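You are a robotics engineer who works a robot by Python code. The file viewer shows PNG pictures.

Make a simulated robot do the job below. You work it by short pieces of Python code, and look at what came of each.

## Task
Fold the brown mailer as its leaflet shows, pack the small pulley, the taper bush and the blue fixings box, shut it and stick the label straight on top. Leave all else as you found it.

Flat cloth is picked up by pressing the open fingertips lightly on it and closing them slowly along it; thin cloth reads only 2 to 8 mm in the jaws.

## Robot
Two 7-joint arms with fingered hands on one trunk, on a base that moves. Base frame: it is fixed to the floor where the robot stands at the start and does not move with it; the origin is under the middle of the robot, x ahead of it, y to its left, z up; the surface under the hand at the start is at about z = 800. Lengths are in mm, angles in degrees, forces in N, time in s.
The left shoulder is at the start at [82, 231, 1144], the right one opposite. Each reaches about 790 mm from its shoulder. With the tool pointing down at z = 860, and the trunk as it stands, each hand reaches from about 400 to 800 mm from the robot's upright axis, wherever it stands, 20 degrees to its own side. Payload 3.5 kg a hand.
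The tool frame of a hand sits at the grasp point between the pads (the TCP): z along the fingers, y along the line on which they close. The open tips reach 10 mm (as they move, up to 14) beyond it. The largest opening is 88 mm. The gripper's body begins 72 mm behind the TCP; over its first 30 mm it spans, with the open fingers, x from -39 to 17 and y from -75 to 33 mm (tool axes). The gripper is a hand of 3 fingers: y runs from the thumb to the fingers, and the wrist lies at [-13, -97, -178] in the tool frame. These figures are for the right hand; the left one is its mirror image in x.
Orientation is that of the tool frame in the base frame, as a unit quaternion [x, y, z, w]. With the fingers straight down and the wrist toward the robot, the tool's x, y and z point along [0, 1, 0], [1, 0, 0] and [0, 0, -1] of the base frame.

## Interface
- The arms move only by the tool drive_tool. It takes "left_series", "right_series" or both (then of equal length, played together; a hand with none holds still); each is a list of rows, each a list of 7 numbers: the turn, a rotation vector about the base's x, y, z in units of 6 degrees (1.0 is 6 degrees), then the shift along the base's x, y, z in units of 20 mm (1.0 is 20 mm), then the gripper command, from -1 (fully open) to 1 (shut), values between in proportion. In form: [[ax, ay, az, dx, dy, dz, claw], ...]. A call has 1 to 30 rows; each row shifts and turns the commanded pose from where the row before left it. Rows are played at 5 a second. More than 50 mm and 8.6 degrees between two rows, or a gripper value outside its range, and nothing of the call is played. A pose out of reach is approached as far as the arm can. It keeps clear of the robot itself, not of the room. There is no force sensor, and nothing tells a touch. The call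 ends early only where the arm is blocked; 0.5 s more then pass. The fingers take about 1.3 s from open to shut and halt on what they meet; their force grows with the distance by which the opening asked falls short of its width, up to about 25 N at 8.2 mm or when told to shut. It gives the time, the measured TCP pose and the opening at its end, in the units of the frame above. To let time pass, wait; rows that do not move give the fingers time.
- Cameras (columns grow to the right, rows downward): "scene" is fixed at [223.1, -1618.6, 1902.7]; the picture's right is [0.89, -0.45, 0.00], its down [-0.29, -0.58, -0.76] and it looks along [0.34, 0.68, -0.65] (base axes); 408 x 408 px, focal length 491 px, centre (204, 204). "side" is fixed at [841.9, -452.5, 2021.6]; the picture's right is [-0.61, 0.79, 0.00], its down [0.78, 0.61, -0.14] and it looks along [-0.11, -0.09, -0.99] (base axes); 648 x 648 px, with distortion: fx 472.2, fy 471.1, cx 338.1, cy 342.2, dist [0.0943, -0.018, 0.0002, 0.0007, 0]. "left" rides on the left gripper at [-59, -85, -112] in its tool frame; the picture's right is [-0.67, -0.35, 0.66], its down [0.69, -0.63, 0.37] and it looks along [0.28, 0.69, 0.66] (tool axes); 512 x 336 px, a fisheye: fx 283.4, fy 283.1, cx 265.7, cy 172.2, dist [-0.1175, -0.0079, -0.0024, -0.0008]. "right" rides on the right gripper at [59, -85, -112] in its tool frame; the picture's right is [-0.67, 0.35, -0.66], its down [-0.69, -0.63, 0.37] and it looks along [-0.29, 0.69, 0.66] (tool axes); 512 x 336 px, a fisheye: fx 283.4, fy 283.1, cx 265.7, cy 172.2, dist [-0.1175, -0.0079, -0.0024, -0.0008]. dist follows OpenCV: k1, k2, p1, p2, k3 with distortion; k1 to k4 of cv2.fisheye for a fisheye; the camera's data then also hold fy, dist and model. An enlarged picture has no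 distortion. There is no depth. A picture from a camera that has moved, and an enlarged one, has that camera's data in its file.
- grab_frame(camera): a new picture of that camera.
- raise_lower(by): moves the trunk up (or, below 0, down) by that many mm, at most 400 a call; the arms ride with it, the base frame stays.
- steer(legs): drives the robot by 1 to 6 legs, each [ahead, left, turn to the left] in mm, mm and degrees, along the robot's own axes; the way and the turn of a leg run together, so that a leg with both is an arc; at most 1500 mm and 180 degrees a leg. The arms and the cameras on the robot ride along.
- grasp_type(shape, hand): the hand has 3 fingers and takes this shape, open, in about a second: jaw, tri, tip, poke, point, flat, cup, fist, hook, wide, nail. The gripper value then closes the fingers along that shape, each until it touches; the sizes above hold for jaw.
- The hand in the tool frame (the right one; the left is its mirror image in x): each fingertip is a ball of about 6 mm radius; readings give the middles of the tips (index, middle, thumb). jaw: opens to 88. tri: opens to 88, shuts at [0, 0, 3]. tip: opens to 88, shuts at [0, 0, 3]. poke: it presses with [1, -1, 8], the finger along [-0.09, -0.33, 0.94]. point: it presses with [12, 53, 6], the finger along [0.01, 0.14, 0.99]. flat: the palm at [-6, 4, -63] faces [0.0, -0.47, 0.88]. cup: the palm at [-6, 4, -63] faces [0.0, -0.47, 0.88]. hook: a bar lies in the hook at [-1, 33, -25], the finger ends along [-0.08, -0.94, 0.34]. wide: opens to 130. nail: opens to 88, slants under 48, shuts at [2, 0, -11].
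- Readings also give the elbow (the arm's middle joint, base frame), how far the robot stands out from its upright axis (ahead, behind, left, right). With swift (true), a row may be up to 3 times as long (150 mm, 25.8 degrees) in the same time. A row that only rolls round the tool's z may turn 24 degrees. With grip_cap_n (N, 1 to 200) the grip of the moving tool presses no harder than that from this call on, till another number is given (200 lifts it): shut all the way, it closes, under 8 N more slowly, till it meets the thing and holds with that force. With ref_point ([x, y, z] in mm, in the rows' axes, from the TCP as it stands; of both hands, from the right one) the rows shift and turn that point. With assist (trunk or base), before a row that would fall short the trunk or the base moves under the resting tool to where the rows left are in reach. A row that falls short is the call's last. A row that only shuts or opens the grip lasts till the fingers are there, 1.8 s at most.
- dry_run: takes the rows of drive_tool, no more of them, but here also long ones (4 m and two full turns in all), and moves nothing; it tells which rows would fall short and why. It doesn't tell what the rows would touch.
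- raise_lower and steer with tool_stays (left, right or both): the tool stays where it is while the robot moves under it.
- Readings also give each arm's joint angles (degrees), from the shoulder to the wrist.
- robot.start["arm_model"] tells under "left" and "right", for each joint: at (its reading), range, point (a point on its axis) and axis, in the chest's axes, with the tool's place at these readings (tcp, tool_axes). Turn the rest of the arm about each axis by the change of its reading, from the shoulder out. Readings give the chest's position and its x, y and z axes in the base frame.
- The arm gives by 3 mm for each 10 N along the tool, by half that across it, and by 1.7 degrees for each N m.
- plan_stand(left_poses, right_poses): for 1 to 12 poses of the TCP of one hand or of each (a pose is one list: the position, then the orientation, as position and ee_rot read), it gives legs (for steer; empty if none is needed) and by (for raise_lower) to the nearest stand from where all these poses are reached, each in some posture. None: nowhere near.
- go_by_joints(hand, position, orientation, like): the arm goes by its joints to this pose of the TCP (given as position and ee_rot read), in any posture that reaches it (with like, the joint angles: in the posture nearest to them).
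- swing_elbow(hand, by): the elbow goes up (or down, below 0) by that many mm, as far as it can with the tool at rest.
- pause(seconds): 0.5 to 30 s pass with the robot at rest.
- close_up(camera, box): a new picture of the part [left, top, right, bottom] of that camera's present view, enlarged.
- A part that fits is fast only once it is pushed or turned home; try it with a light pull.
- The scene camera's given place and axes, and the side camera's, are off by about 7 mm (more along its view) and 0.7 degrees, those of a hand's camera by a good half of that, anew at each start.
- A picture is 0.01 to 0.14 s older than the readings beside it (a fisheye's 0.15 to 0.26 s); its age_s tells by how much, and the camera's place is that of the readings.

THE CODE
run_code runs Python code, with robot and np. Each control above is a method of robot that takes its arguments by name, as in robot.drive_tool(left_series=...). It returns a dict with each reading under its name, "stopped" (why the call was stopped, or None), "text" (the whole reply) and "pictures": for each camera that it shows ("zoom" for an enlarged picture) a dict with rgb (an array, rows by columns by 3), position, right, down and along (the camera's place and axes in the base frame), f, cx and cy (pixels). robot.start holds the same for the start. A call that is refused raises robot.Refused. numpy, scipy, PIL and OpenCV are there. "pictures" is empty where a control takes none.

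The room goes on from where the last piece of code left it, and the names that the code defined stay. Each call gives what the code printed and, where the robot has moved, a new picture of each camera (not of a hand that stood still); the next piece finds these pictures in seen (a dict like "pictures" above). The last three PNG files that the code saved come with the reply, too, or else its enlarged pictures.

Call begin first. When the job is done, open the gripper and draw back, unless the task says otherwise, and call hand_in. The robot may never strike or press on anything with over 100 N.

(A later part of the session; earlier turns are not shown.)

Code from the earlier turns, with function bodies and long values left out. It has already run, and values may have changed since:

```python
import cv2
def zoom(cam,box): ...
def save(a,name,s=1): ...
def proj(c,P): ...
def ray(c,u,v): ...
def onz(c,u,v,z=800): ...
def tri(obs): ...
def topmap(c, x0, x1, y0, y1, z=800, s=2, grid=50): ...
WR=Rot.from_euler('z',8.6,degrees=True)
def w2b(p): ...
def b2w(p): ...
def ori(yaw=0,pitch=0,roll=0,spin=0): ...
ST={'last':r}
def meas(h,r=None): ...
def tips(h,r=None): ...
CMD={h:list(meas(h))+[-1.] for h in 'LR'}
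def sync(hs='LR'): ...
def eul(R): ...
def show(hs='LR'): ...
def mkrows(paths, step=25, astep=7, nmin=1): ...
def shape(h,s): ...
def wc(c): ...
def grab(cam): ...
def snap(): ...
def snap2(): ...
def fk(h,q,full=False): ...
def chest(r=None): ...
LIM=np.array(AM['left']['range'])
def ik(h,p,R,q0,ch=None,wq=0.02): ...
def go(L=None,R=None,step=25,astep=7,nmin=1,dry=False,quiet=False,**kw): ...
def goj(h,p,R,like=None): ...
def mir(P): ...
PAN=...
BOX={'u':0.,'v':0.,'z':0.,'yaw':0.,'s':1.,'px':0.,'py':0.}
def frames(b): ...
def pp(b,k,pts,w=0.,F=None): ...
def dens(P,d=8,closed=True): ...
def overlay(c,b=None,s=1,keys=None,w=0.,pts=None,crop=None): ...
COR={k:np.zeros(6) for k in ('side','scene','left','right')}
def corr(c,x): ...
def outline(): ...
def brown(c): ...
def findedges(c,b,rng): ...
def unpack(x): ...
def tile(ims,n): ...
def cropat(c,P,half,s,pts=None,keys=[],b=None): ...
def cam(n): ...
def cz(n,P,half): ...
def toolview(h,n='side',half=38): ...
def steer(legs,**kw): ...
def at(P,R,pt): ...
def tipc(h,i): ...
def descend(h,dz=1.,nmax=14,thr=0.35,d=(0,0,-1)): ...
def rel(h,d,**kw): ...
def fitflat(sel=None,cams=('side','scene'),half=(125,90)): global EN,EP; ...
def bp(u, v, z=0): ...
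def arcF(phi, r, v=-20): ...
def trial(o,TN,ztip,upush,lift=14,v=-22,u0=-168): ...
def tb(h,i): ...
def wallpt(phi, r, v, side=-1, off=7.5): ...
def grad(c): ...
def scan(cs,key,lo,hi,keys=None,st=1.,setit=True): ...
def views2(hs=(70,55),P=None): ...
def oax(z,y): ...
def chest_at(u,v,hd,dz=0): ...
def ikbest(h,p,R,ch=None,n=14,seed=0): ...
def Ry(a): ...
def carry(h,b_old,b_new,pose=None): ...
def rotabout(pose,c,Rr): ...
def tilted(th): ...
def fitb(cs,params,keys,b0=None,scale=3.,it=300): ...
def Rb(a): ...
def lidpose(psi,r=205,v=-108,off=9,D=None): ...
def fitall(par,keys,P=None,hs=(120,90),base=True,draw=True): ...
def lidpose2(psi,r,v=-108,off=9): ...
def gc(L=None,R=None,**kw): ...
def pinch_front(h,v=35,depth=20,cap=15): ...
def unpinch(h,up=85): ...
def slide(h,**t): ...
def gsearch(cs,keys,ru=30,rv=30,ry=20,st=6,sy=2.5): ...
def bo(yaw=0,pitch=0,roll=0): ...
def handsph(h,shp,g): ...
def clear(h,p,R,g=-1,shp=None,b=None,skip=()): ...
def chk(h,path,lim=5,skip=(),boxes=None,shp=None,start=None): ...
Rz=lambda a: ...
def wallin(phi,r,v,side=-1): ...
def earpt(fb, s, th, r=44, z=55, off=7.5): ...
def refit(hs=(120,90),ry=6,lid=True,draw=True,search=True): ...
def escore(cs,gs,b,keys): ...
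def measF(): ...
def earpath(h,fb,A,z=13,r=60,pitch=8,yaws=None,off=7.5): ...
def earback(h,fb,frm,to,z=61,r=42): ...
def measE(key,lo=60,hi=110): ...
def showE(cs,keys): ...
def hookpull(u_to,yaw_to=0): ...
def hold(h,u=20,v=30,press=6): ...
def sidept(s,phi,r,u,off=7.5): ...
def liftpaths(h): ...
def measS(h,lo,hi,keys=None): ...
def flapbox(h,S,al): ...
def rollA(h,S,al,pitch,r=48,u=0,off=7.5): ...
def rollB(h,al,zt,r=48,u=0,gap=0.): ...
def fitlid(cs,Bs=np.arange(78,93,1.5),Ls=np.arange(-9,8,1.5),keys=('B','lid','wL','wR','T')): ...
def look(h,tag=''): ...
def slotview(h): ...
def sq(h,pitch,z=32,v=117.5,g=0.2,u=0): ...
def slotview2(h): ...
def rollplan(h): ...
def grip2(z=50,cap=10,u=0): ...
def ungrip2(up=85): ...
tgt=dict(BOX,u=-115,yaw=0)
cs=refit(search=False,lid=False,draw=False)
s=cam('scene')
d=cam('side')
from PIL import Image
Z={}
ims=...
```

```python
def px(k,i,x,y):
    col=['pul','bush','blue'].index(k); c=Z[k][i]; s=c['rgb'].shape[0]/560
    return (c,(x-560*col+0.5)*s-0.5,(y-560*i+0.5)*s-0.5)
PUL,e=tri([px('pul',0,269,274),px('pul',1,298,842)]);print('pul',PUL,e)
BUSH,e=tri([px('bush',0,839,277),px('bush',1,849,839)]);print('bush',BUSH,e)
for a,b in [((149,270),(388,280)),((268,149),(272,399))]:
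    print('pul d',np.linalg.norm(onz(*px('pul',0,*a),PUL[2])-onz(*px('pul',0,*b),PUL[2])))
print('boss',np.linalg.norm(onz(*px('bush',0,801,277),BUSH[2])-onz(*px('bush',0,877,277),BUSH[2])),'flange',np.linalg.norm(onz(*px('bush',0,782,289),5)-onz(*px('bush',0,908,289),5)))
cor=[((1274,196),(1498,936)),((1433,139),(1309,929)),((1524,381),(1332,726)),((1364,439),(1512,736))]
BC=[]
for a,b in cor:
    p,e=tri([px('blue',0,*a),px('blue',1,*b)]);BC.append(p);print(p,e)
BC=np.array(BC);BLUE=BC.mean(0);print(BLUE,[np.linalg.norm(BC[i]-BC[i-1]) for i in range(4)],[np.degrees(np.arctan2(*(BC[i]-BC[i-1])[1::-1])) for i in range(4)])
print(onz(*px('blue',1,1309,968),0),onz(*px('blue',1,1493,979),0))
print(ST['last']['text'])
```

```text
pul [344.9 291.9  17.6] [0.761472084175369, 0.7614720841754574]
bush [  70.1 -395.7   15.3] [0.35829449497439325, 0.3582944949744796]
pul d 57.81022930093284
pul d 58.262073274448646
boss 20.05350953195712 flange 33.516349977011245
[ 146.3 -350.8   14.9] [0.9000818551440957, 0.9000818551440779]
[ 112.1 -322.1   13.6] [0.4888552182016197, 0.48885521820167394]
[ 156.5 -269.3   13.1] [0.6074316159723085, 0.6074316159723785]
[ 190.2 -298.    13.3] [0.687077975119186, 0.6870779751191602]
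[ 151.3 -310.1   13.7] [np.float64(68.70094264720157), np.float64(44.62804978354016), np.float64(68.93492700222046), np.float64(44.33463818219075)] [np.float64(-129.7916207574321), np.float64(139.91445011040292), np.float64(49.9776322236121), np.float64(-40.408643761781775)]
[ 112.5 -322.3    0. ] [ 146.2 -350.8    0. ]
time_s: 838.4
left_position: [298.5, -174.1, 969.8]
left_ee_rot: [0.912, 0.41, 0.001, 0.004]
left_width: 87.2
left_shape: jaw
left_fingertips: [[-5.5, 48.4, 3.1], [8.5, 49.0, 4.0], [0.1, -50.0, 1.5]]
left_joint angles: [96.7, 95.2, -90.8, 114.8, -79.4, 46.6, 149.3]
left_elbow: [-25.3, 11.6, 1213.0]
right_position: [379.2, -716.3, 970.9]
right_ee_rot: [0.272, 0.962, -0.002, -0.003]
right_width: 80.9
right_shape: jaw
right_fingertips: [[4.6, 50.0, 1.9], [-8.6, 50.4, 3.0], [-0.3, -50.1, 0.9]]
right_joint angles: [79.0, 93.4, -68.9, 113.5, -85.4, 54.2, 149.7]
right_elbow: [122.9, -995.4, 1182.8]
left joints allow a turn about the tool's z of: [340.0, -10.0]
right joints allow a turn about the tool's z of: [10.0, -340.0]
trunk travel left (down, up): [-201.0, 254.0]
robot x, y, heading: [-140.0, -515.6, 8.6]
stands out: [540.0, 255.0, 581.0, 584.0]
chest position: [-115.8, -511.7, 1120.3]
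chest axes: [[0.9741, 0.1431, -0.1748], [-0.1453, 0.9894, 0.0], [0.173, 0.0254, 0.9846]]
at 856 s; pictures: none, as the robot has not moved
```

```python
def pose7(p,R): return [float(x) for x in w2b(p)]+[float(x) for x in (WR*R).as_quat()]
for pit in (0,12,20):
  for yw in (0,-15):
    R=ori(yw,pit)
    r=robot.plan_stand(left_poses=[pose7([345,292,10],R),pose7([345,292,80],R)])
    print(pit,yw,r['text'][:300].replace('\n',' | '))
for k in ('wL','T','lid'): print(k,np.round(PAN[k][3]).tolist())
print(LIM.T)
```

```text
0 0 legs: [[300.0, 75.0, 0.0], [0.0, 0.0, -15.0]] | by: -100.0
0 -15 legs: [[300.0, 75.0, 0.0], [0.0, 0.0, -15.0]] | by: -100.0
12 0 legs: [[300.0, 0.0, 0.0]] | by: -100.0
12 -15 legs: [[300.0, 75.0, 0.0]] | by: -100.0
20 0 legs: [[300.0, 0.0, 0.0]] | by: -100.0
20 -15 legs: [[300.0, 0.0, 0.0]] | by: -100.0
wL [[158, 112], [160, 122], [166, 134], [175, 146], [186, 157], [204, 169], [223, 179], [279, 179], [302, 112]]
T [[309, 107], [358, 107], [369, 104], [377, 96], [380, 85], [380, -85], [377, -96], [369, -104], [358, -107], [309, -107]]
lid [[156.0, 112.0], [309.0, 112.0], [309.0, -112.0], [156.0, -112.0]]
[[ -66.  -23. -147.    2. -164. -164. -172.]
 [ 170.  147.  147.  144.  164.  164.  172.]]
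at 860 s; pictures: scene, side
```

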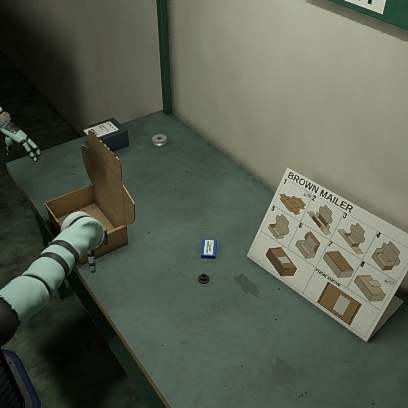

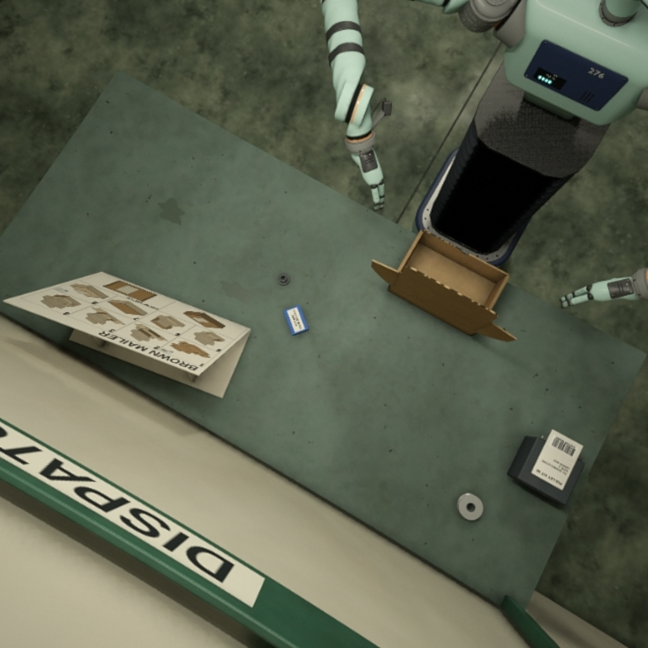

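```python
c1=corr(wc(zoom('scene',[0,190,218,408])),COR['scene']); c2=corr(wc(zoom('side',[390,60,630,300])),COR['side'])
save(tile([cv2.resize((255*(c1['rgb']/255.)**0.55).astype(np.uint8),(800,800)),cv2.resize((255*(c2['rgb']/255.)**0.55).astype(np.uint8),(800,800))],2),'a.png')
d=cam('side')
for nm,q in dict(botR=(433,228),botL=(500,250),topR=(484,150),topL=(570,178),baseR=(417,222),baseL=(507,262)).items():
    print(nm,[(z,onz(d,*q,z)[:2].round().tolist()) for z in (-650,-500,-350,0,100)])
```

```text
botR [(-650, [-543.0, -125.0]), (-500, [-475.0, -123.0]), (-350, [-407.0, -121.0]), (0, [-250.0, -116.0]), (100, [-205.0, -114.0])]
botL [(-650, [-589.0, 156.0]), (-500, [-518.0, 136.0]), (-350, [-447.0, 115.0]), (0, [-280.0, 68.0]), (100, [-233.0, 54.0])]
topR [(-650, [-940.0, -100.0]), (-500, [-841.0, -99.0]), (-350, [-741.0, -99.0]), (0, [-509.0, -99.0]), (100, [-443.0, -99.0])]
topL [(-650, [-994.0, 262.0]), (-500, [-890.0, 233.0]), (-350, [-786.0, 204.0]), (0, [-544.0, 137.0]), (100, [-475.0, 118.0])]
baseR [(-650, [-534.0, -194.0]), (-500, [-467.0, -187.0]), (-350, [-400.0, -179.0]), (0, [-244.0, -161.0]), (100, [-199.0, -156.0])]
baseL [(-650, [-558.0, 203.0]), (-500, [-489.0, 179.0]), (-350, [-420.0, 155.0]), (0, [-260.0, 99.0]), (100, [-214.0, 83.0])]
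at 864 s; pictures: a.png
```

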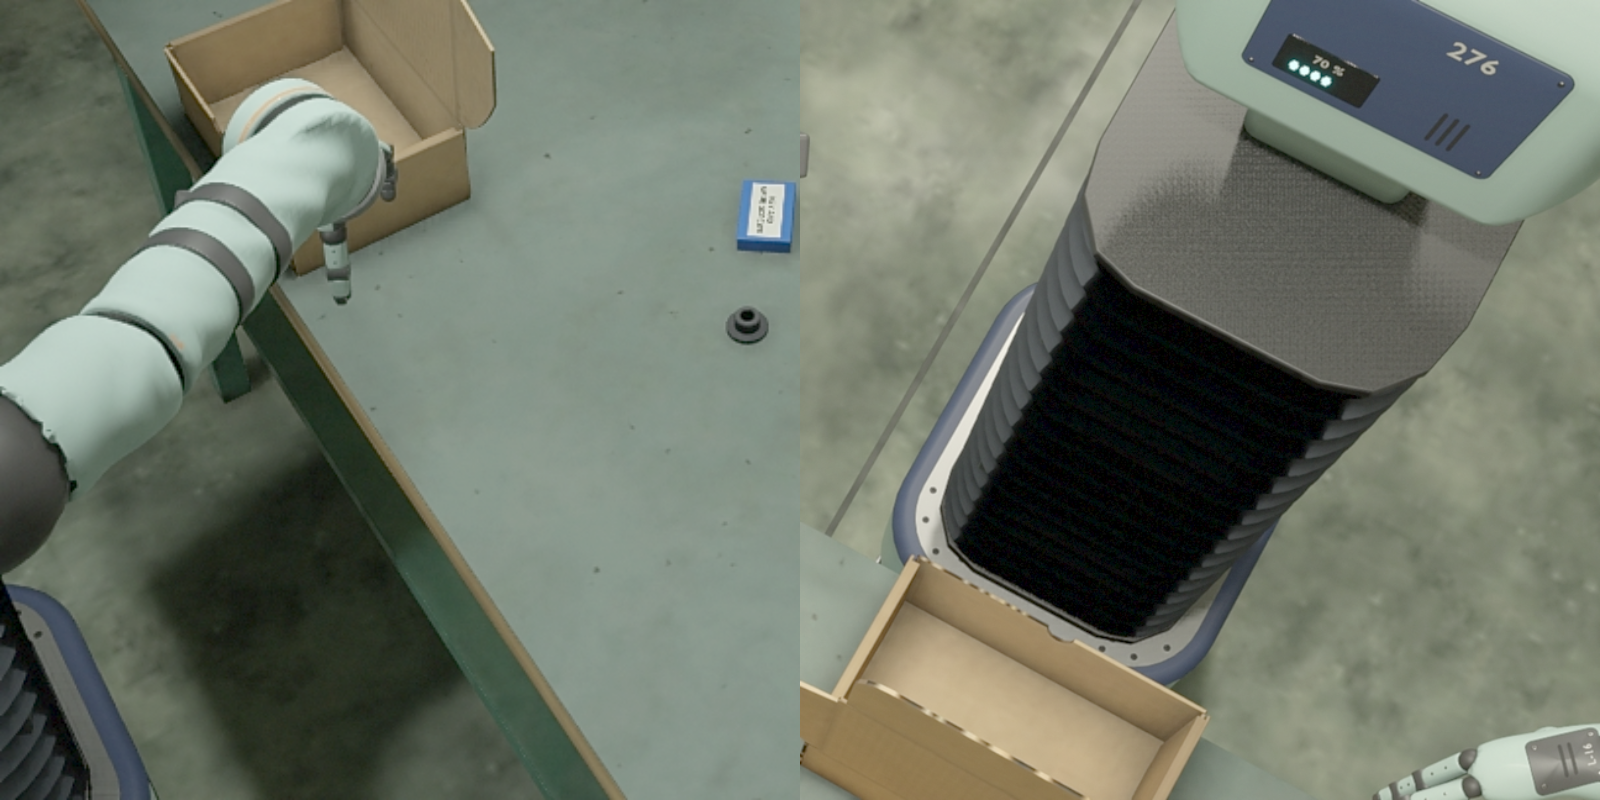

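```python
ch=chest_at(-462,140,-35)
for p,yw,pit in [((345,292,11),-5,1),((345,292,11),-20,1),((345,292,90),-5,1),((100,330,200),0,0)]:
    print(p,yw,ikbest('L',np.array(p,float),ori(yw,pit),ch))
print('now',ikbest('L',np.array([-323,467,200.]),ori(35,0),chest_at(-674,-11,0)))
for ax in [(-600,-11,0),(-560,-11,0),(-600,-60,0)]:
  for yw in (0,-30,-60):
    print(ax,yw,ikbest('L',bp(10,55,14),ori(yw,0),chest_at(*ax))[:2])
```

```text
(345, 292, 11) -5 [(64, [64, 82, -79, 66, 83, -38, 57]), (64, [50, 79, -55, 66, 78, -47, 55]), (64, [49, 78, -52, 66, 78, -48, 54]), (63, [45, 76, -44, 65, 75, -51, 53])]
(345, 292, 11) -20 [(59, [50, 79, -56, 61, 97, -39, 22]), (59, [43, 76, -41, 61, 91, -46, 23]), (58, [38, 71, -27, 60, 85, -52, 22]), (46, [75, 82, -101, 61, 118, -23, 13])]
(345, 292, 90) -5 [(66, [45, 81, -34, 71, 81, -64, 54]), (65, [47, 82, -38, 71, 82, -62, 54]), (61, [56, 86, -55, 71, 86, -55, 55]), (58, [70, 89, -77, 72, 90, -48, 55])]
(100, 330, 200) 0 [(13, [-43, 84, 62, 131, -141, 95, -146]), (12, [-22, 77, 51, 132, -152, 111, -159]), (8, [65, 137, -67, 136, 90, -57, 87]), (8, [72, 136, -72, 136, -122, 61, -126])]
now [(13, [-43, 84, 63, 131, -141, 95, -146]), (12, [-22, 77, 51, 132, -152, 111, -159]), (8, [65, 137, -67, 136, 90, -57, 87]), (8, [72, 136, -72, 136, -122, 61, -126])]
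(-600, -11, 0) 0 [(33, [66, 37, -66, 111, 62, -106, 116]), (33, [73, 40, -74, 111, 64, -101, 120])]
(-600, -11, 0) -30 [(33, [66, 46, -66, 111, 60, -76, 75]), (33, [72, 48, -75, 111, 59, -71, 79])]
(-600, -11, 0) -60 [(40, [54, 41, -48, 104, 80, -73, 22]), (40, [56, 42, -51, 104, 80, -71, 22])]
(-560, -11, 0) 0 [(26, [58, 35, -62, 118, 62, -118, 120]), (25, [99, 40, -105, 119, 65, -87, 142])]
(-560, -11, 0) -30 [(24, [64, 47, -68, 120, 58, -81, 83]), (24, [70, 49, -75, 120, 57, -77, 86])]
(-560, -11, 0) -60 [(31, [47, 40, -44, 113, 76, -80, 27]), (31, [55, 46, -54, 113, 76, -70, 30])]
(-600, -60, 0) 0 [(28, [65, 47, -67, 116, 61, -100, 113]), (28, [67, 48, -70, 116, 61, -98, 114])]
(-600, -60, 0) -30 [(30, [44, 40, -39, 114, 62, -89, 57]), (30, [59, 53, -61, 114, 61, -73, 68])]
(-600, -60, 0) -60 [(38, [49, 46, -42, 106, 84, -74, 15]), (38, [53, 50, -49, 106, 84, -67, 16])]
at 864 s; pictures: none, as the robot has not moved
```

```python
sync()
print(ikbest('L',np.array([-216,542,190.]),ori(25,0),chest_at(-674,-11,0)))
gc(L=(np.array([-215,420,190.]),ori(-40,0),-1))
goj('L',np.array([-216,542,190.]),ori(25,0),like=[50,95,-45,105,85,-70,55])
```

```text
[(37, [24, 57, 33, 102, 88, -127, 61]), (30, [81, 117, -82, 104, 98, -55, 56]), (30, [66, 117, -68, 104, 99, -53, 56]), (30, [62, 117, -65, 104, 100, -52, 56])]
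L p [-215.2  420.   190.2] ypr [-40.2  -0.1   0.1] err [-0.2  0.   0.2] aerr 0.2 w 87.2 jaw tips [[-181.8, 384.6, 187.0], [-172.3, 394.9, 186.1], [-253.3, 452.4, 188.8]] q [90, 112, -89, 103, -65, 57, 123]
L p [-214.9  542.2  190.6] ypr [24.9  0.2 -0. ] err [1.1 0.2 0.6] aerr 0.2 w 87.2 jaw tips [[-168.7, 557.7, 187.6], [-174.1, 570.6, 186.7], [-260.3, 521.2, 189.0]] q [59, 117, -64, 105, 98, -50, 56]
at 872 s; pictures: scene, left, side
```

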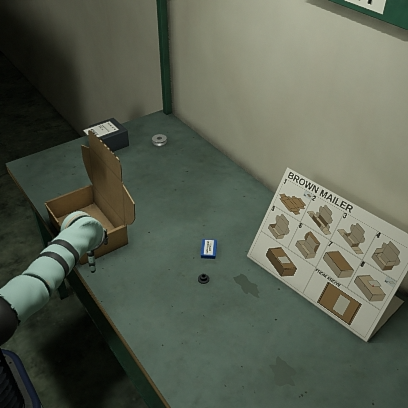

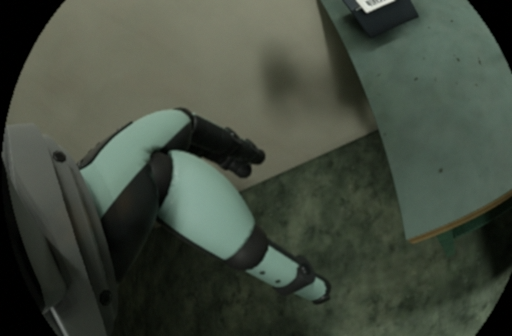

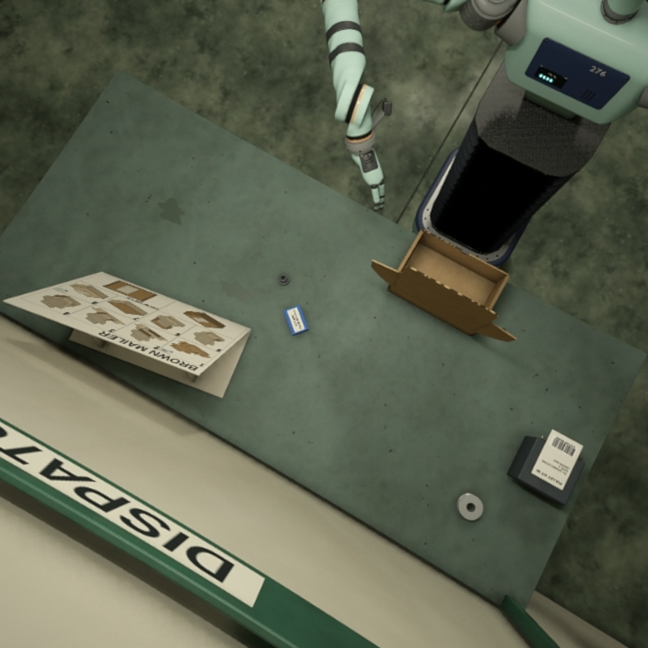

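```python
def rob():
    x,y,hd=ST['last']['robot x, y, heading']; p=b2w([x,y,0]); return p[0],p[1],hd-8.6
def drive_to(u,v,hd,**kw):
    u0,v0,h0=rob(); th=hd-h0; a=np.radians(h0+th/2); s=np.sinc(np.radians(th/2)/np.pi)
    d=np.array([u-u0,v-v0]); l=np.array([np.cos(a)*d[0]+np.sin(a)*d[1],-np.sin(a)*d[0]+np.cos(a)*d[1]])/s
    steer([[l[0],l[1],th]],**kw)
drive_to(-520,140,-35); show('LR'); print(ST['last']['stands out'])
```

```text
robot at [-518.4  142.3] -35.0 None []
L p [174.8 331.7 189.3] ypr [-10.2  -0.    0. ] err [0. 0. 0.] aerr 0.0 w 87.2 jaw tips [[221.4, 317.7, 186.2], [224.5, 331.4, 185.3], [125.6, 340.7, 187.8]] q [59, 117, -63, 104, 99, -50, 56]
R p [-281.2 -364.7  170.1] ypr [15.1 -0.4  0.3] err [0. 0. 0.] aerr 0.0 w 80.9 jaw tips [[-234.1, -347.2, 167.8], [-230.3, -359.8, 166.7], [-329.5, -378.0, 169.6]] q [79, 93, -69, 113, -86, 54, 150]
[541.0, 254.0, 599.0, 583.0]
at 877 s; pictures: scene, right, left, side
```

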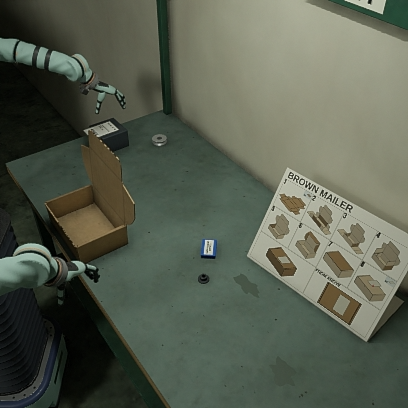

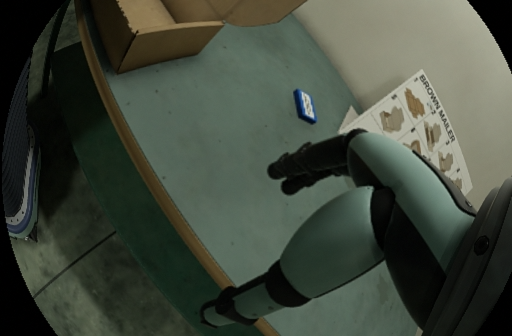

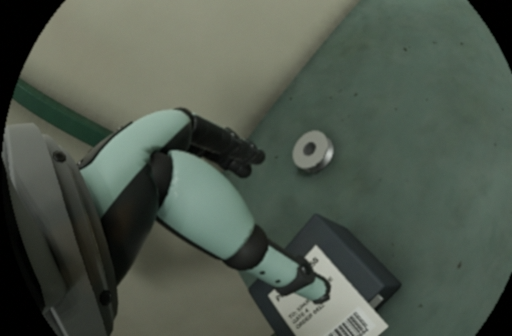

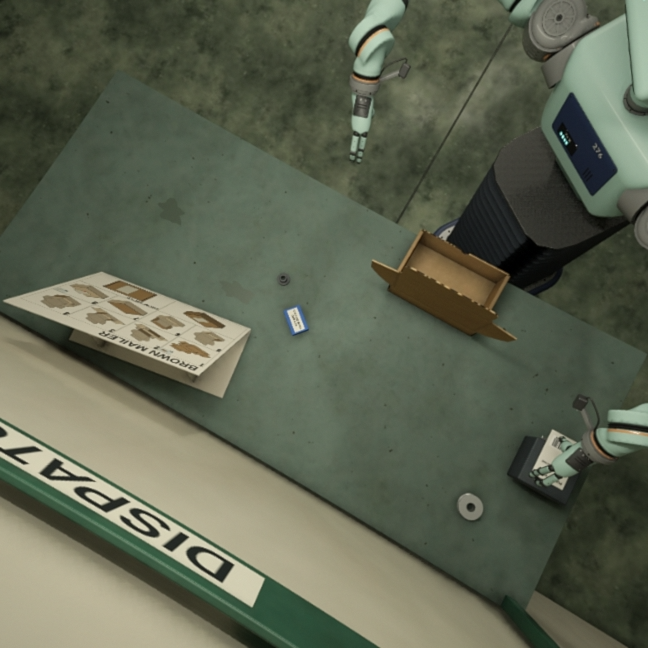

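```python
d=cam('side'); print(onz(d,541,246,30),onz(d,541,246,0))
drive_to(-464,140,-35)
gc(L=[(np.array([330,295,110.]),ori(-10,1),-1),(np.array([345,292,55.]),ori(-10,1),-1)])
cl=cam('left'); 
def circ(P,r,n=40): a=np.linspace(0,2*np.pi,n); return np.c_[P[0]+r*np.cos(a),P[1]+r*np.sin(a),np.full(n,P[2])]
save(overlay(cl,s=2.5,keys=[],pts=np.vstack([circ(PUL,29),circ(PUL,10.5,16),tips('L')])),'a.png')
```

```text
[-324.9  149.8   30. ] [-340.6  156.     0. ]
robot at [-463.   139.8] -35.2 None []
L p [345.1 291.4  56. ] ypr [-9.9  1.1 -0.1] err [ 0.1 -0.6  1. ] aerr 0.1 w 87.2 jaw tips [[391.9, 277.6, 53.8], [394.9, 291.3, 52.9], [295.9, 300.0, 53.6]] q [56, 84, -63, 68, 88, -44, 46]
at 885 s; pictures: scene, right, left, side, a.png
```

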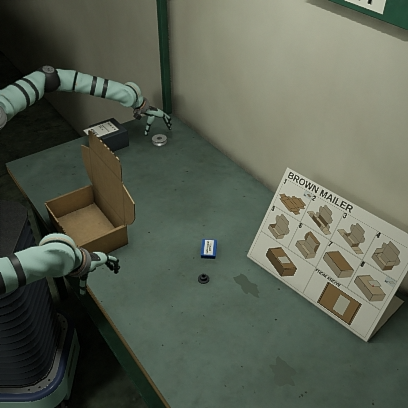

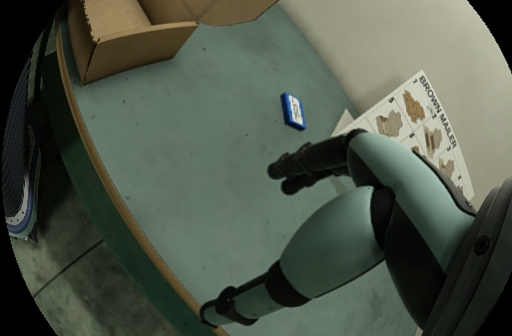

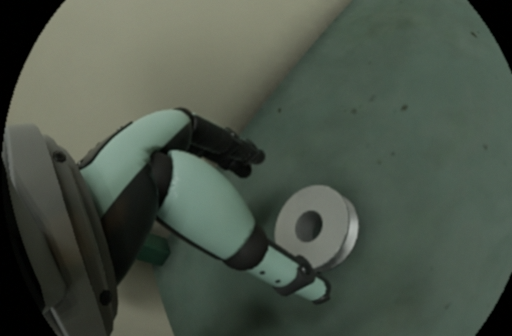

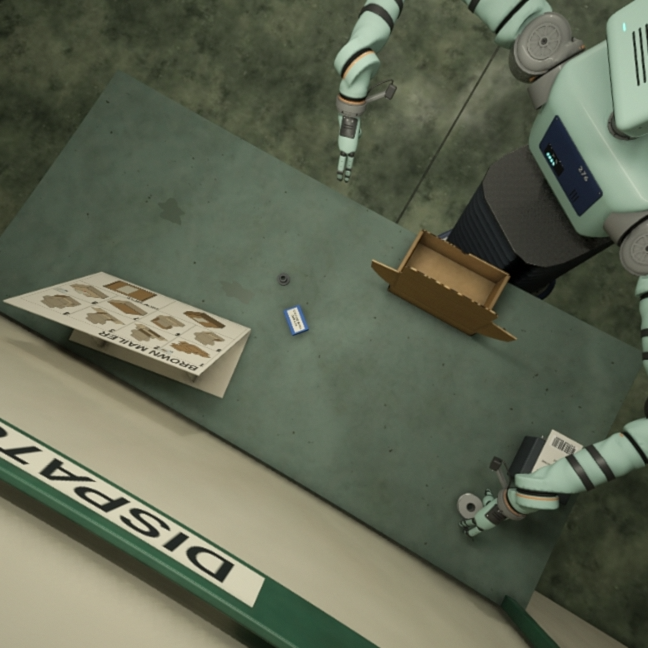

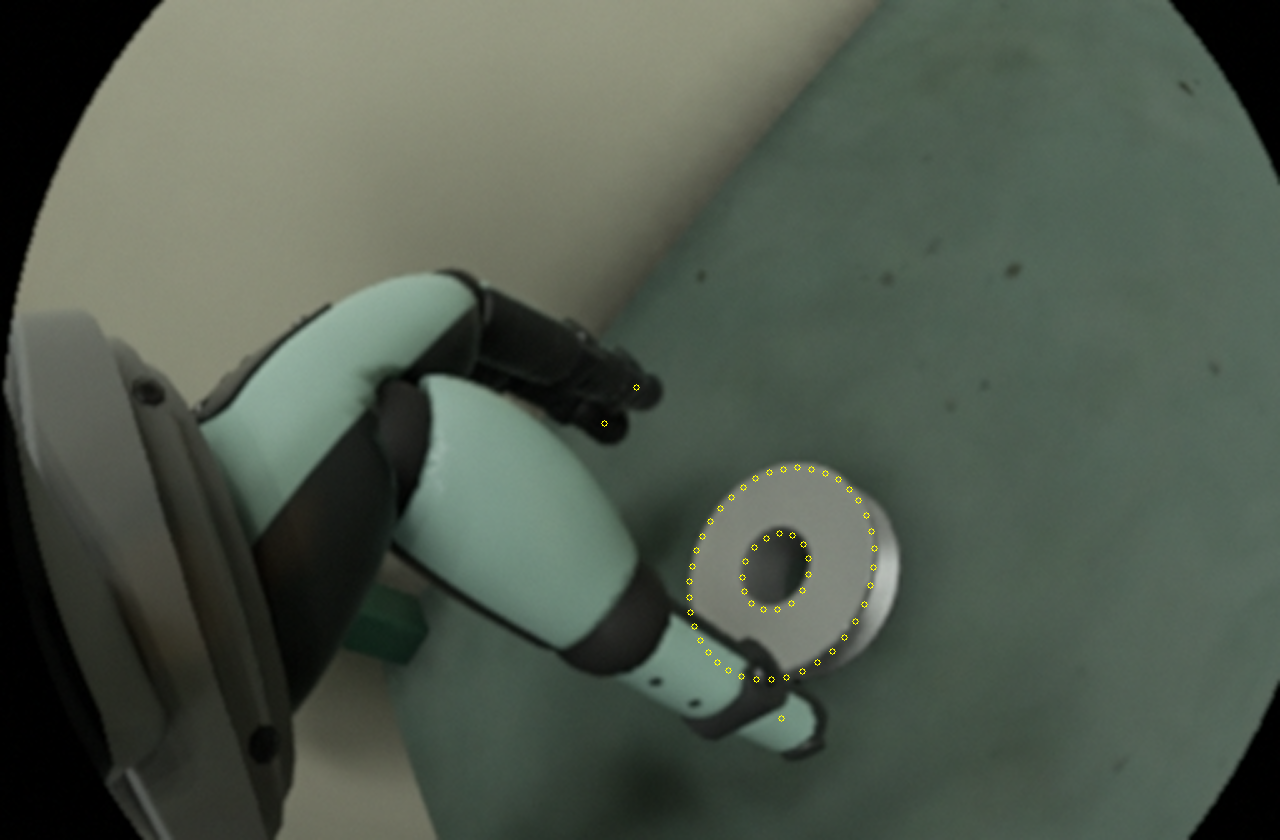

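```python
Rp=ori(-10,1); P0=np.array([345.7,290.5,11.])
gc(L=(P0,Rp,-1),step=12)
go(L=(P0,Rp,-0.55),nmin=2,quiet=True)
go(L=(P0,Rp,1),grip_cap_n=18)
go(L=(P0+[0,0,30],Rp,1),step=8)
save(tile([cv2.resize(cam('left')['rgb'],None,fx=1.8,fy=1.8),cv2.resize(cz('scene',P0+[0,0,30],26)['rgb'],(605,605))],2),'a.png')
```

```text
L p [347.1 289.7  11.7] ypr [-9.7  1.1 -0.1] err [ 1.4 -0.8  0.7] aerr 0.3 w 87.2 jaw tips [[394.0, 276.1, 9.5], [396.9, 289.8, 8.6], [297.9, 298.3, 9.3]] q [54, 80, -64, 64, 85, -39, 45]
L p [347.1 289.6  11.8] ypr [-9.7  1.1 -0.1] err [ 1.4 -0.9  0.8] aerr 0.3 w 49.9 jaw tips [[375.7, 279.8, 8.3], [380.7, 293.6, 8.2], [315.9, 294.8, 8.2]] q [54, 80, -64, 64, 85, -39, 45]
L p [346.6 288.7  41.9] ypr [-9.7  1.1 -0.1] err [ 0.9 -1.8  0.9] aerr 0.3 w 47.1 jaw tips [[375.2, 278.9, 38.4], [380.2, 292.8, 38.3], [315.4, 294.0, 39.4]] q [57, 84, -66, 67, 88, -42, 46]
at 897 s; pictures: scene, left, side, a.png
```

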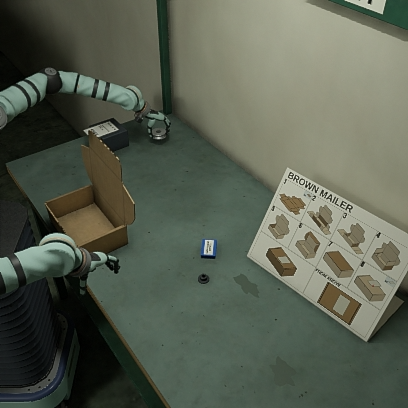

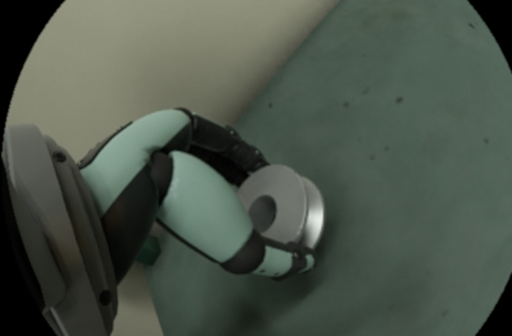

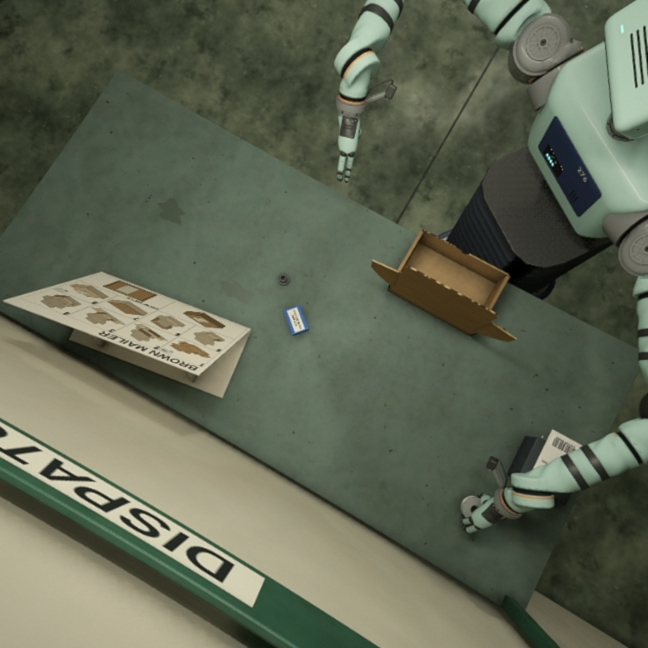

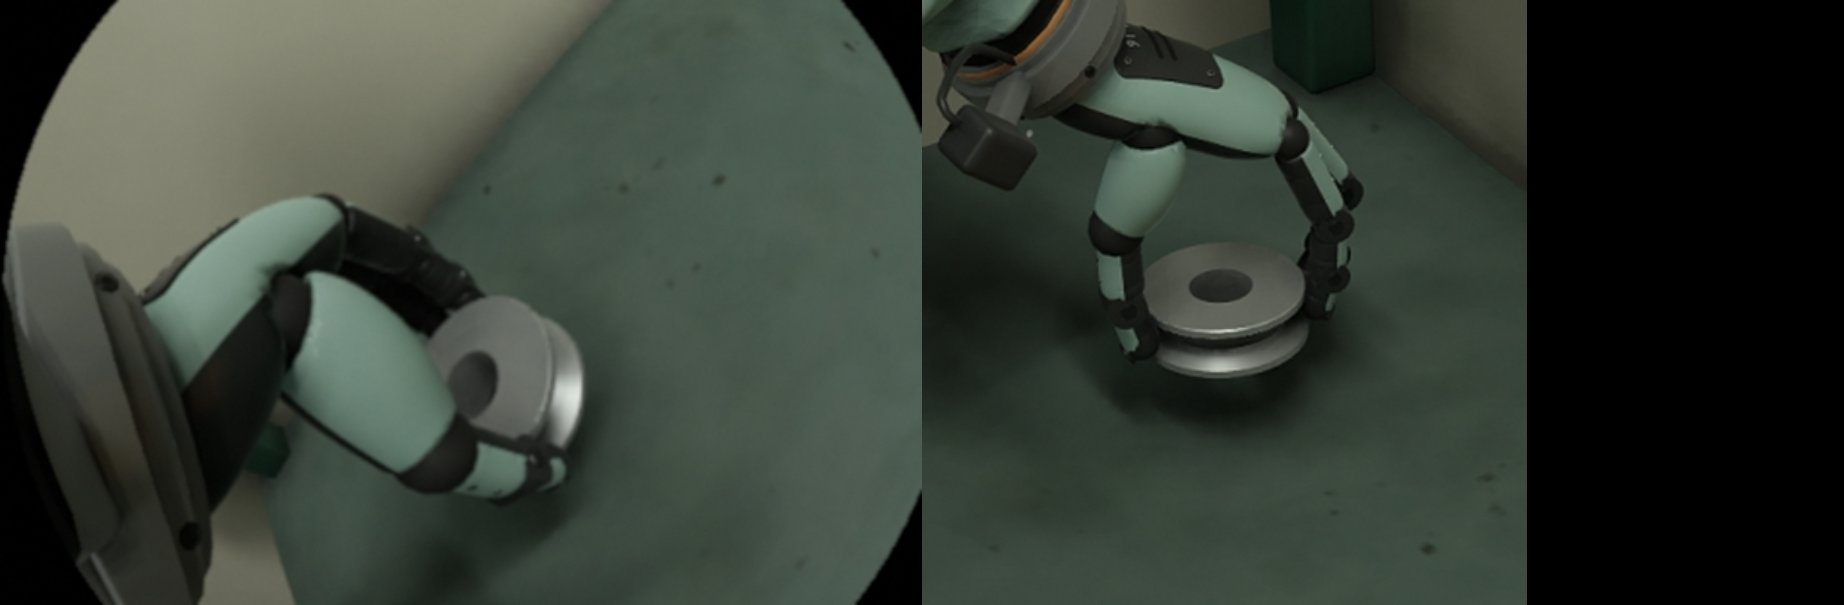

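```python
gc(L=[(np.array([330,292,110.]),Rp,1),(np.array([240,320,175.]),Rp,1)],step=15)
drive_to(-600,-40,0); show('LR'); CMD['L'][2]=1
```

```text
L p [240.4 320.3 176.8] ypr [-9.7  1.1  0. ] err [0.4 0.3 1.8] aerr 0.3 w 47.3 jaw tips [[269.0, 310.5, 173.3], [273.9, 323.2, 174.1], [209.3, 325.5, 174.3]] q [58, 114, -62, 103, 94, -50, 59]
robot at [-604.6  -44.2] -0.1999999999999993 None []
L p [-128.7  510.   176. ] ypr [25.5  1.2 -0. ] err [0. 0. 0.] aerr 0.0 w 46.9 jaw tips [[-99.6, 518.5, 172.5], [-103.0, 531.7, 173.4], [-157.1, 496.3, 173.4]] q [58, 114, -62, 103, 94, -50, 59]
R p [-116.5 -320.1  171. ] ypr [50.1 -0.4  0.2] err [0. 0. 0.] aerr 0.0 w 80.9 jaw tips [[-87.9, -278.8, 168.7], [-77.6, -287.0, 167.6], [-148.4, -358.7, 170.5]] q [79, 93, -69, 113, -86, 54, 150]
at 906 s; pictures: scene, right, left, side
```

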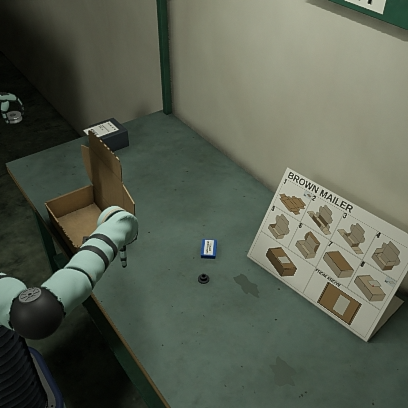

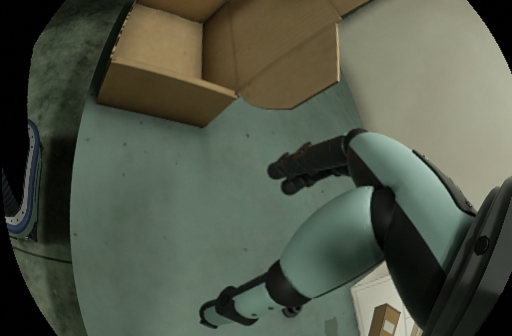

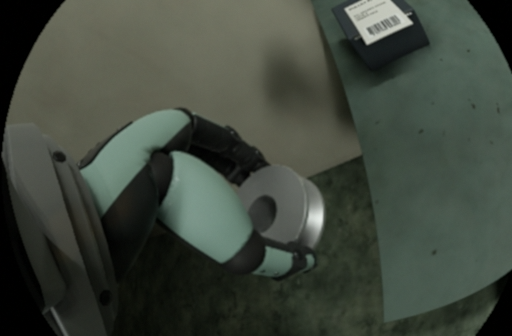

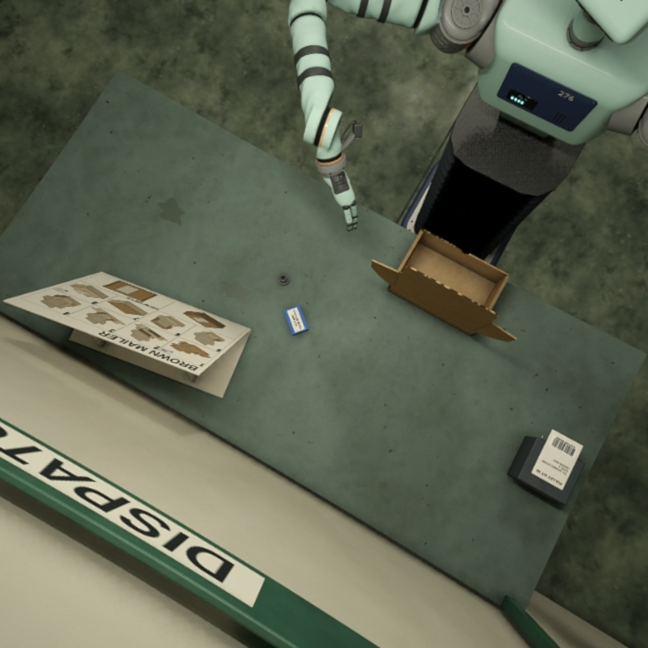

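```python
for yw in (-20,-35,-50):
    Rq=bo(yw,1)
    print(yw); chk('L',[(bp(15,52,130),Rq,-0.1),(bp(15,52,14),Rq,-0.1),(bp(15,52,14),Rq,-0.7),(bp(15,52,130),Rq,-0.7)],lim=15,start=(bp(-20,200,160),Rq,-0.1))
Rq=bo(-35,1)
gc(L=[(bp(-10,330,170),bo(-15,1),1),(bp(-10,150,150),Rq,1),(bp(12,52,120),Rq,1)],step=22,astep=5)
cl=cam('left'); save(overlay(cl,s=2.5,keys=['base','F','B','SL','SR','iL','iR','lid']),'a.png')
```

```text
-20
near L {'thtip/base': (2, 1), 'ixtip/base': (3, 1), 'mdtip/base': (3, 2), 'thtip/table': (5, 1), 'ixtip/table': (6, 1), 'mdtip/table': (6, 2), 'md2/base': (14, 1), 'md1/B': (11, 2), 'md2/B': (9, 2), 'mdtip/B': (10, 2), 'md1/lid': (13, 3), 'md2/lid': (14, 3), 'mdtip/lid': (15, 3)}
-35
near L {'thtip/base': (2, 1), 'ixtip/base': (3, 1), 'mdtip/base': (3, 2), 'thtip/table': (5, 1), 'ixtip/table': (6, 1), 'mdtip/table': (6, 2), 'md2/base': (14, 1), 'md1/B': (14, 2), 'md2/B': (13, 2), 'mdtip/B': (13, 2)}
-50
near L {'thtip/base': (2, 1), 'ixtip/base': (3, 1), 'mdtip/base': (3, 2), 'thtip/table': (5, 1), 'ixtip/table': (6, 1), 'mdtip/table': (6, 2), 'md2/base': (14, 1)}
L p [-102.4   35.5  119. ] ypr [-35.5   0.9   0.1] err [ 1.1  0.3 -1. ] aerr 0.3 w 46.6 jaw tips [[-80.9, 14.3, 115.4], [-70.9, 23.6, 116.2], [-128.6, 53.6, 116.3]] q [77, 58, -64, 119, 78, -74, 67]
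at 914 s; pictures: scene, left, side, a.png
```

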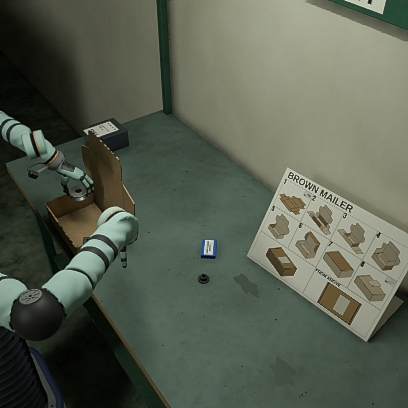

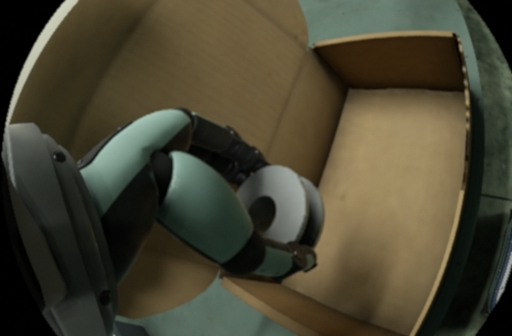

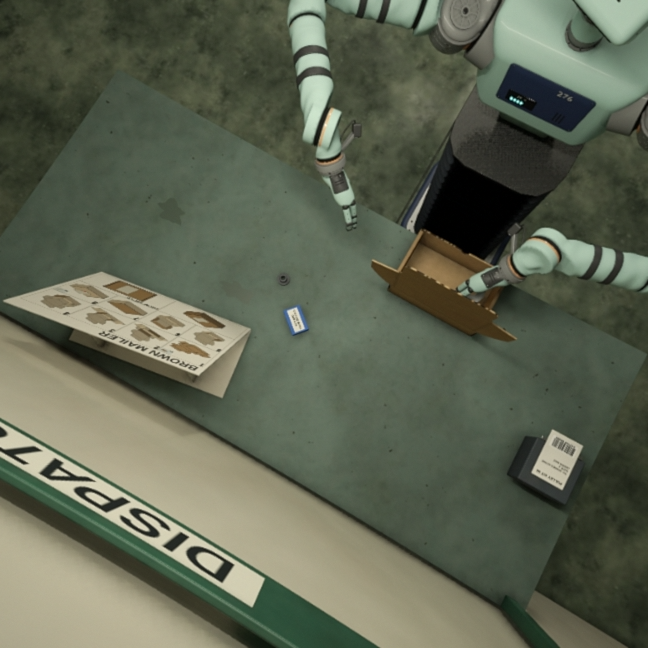

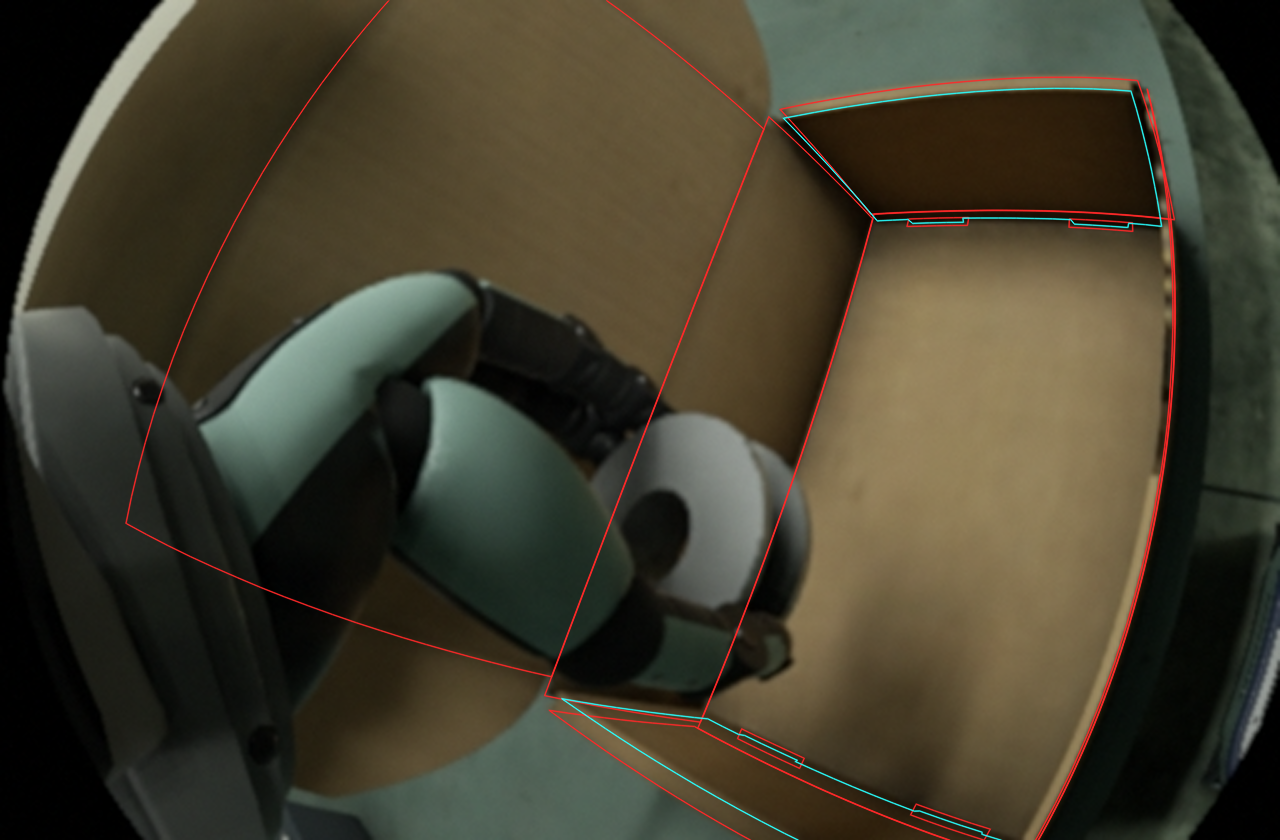

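```python
gc(L=(bp(15,52,30),Rq,1),step=15,quiet=True)
go(L=(bp(15,52,15.3),Rq,1),step=4)
go(L=(bp(15,52,15.3),Rq,-0.25),quiet=True); go(L=(bp(15,52,15.3),Rq,-0.75),nmin=2)
go(L=[(bp(15,52,50),Rq,-0.75),(bp(0,55,130),Rq,-0.75)],step=15)
cl=cam('left')
gc(L=[(bp(-50,150,160),Rq,-1),(np.array([-170,280,170.]),ori(-30,0),-1)])
save(tile([cv2.resize(cl['rgb'],None,fx=1.8,fy=1.8),cv2.resize(cz('side',bp(0,0,40),70)['rgb'],(605,605))],2),'a.png')
```

```text
L p [-101.4   37.2   13.8] ypr [-35.5   0.9   0.1] err [-0.8  1.9 -1.5] aerr 0.3 w 46.6 jaw tips [[-80.4, 15.2, 11.3], [-69.9, 25.3, 11.0], [-127.0, 55.2, 10.5]] q [65, 52, -67, 112, 61, -65, 64]
L p [-101.3   37.2   13.4] ypr [-35.5   0.9   0.1] err [-0.7  1.9 -1.9] aerr 0.3 w 76.8 jaw tips [[-67.6, 8.0, 11.5], [-59.6, 18.6, 11.0], [-137.6, 63.2, 10.7]] q [65, 52, -67, 112, 61, -65, 64]
L p [-115.9   39.7  129.6] ypr [-35.5   0.9   0.1] err [-0.3  1.3 -0.4] aerr 0.3 w 76.8 jaw tips [[-82.2, 10.5, 127.7], [-74.2, 21.1, 127.2], [-152.2, 65.7, 126.9]] q [77, 60, -63, 122, 80, -76, 69]
L p [-169.3  281.7  169.3] ypr [-30.2   0.2  -0.1] err [ 0.7  1.7 -0.7] aerr 0.3 w 79.3 jaw tips [[-129.2, 252.5, 167.3], [-123.2, 264.8, 165.0], [-213.0, 307.2, 168.3]] q [59, 111, -55, 128, 109, -43, 19]
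at 931 s; pictures: scene, left, side, a.png
```

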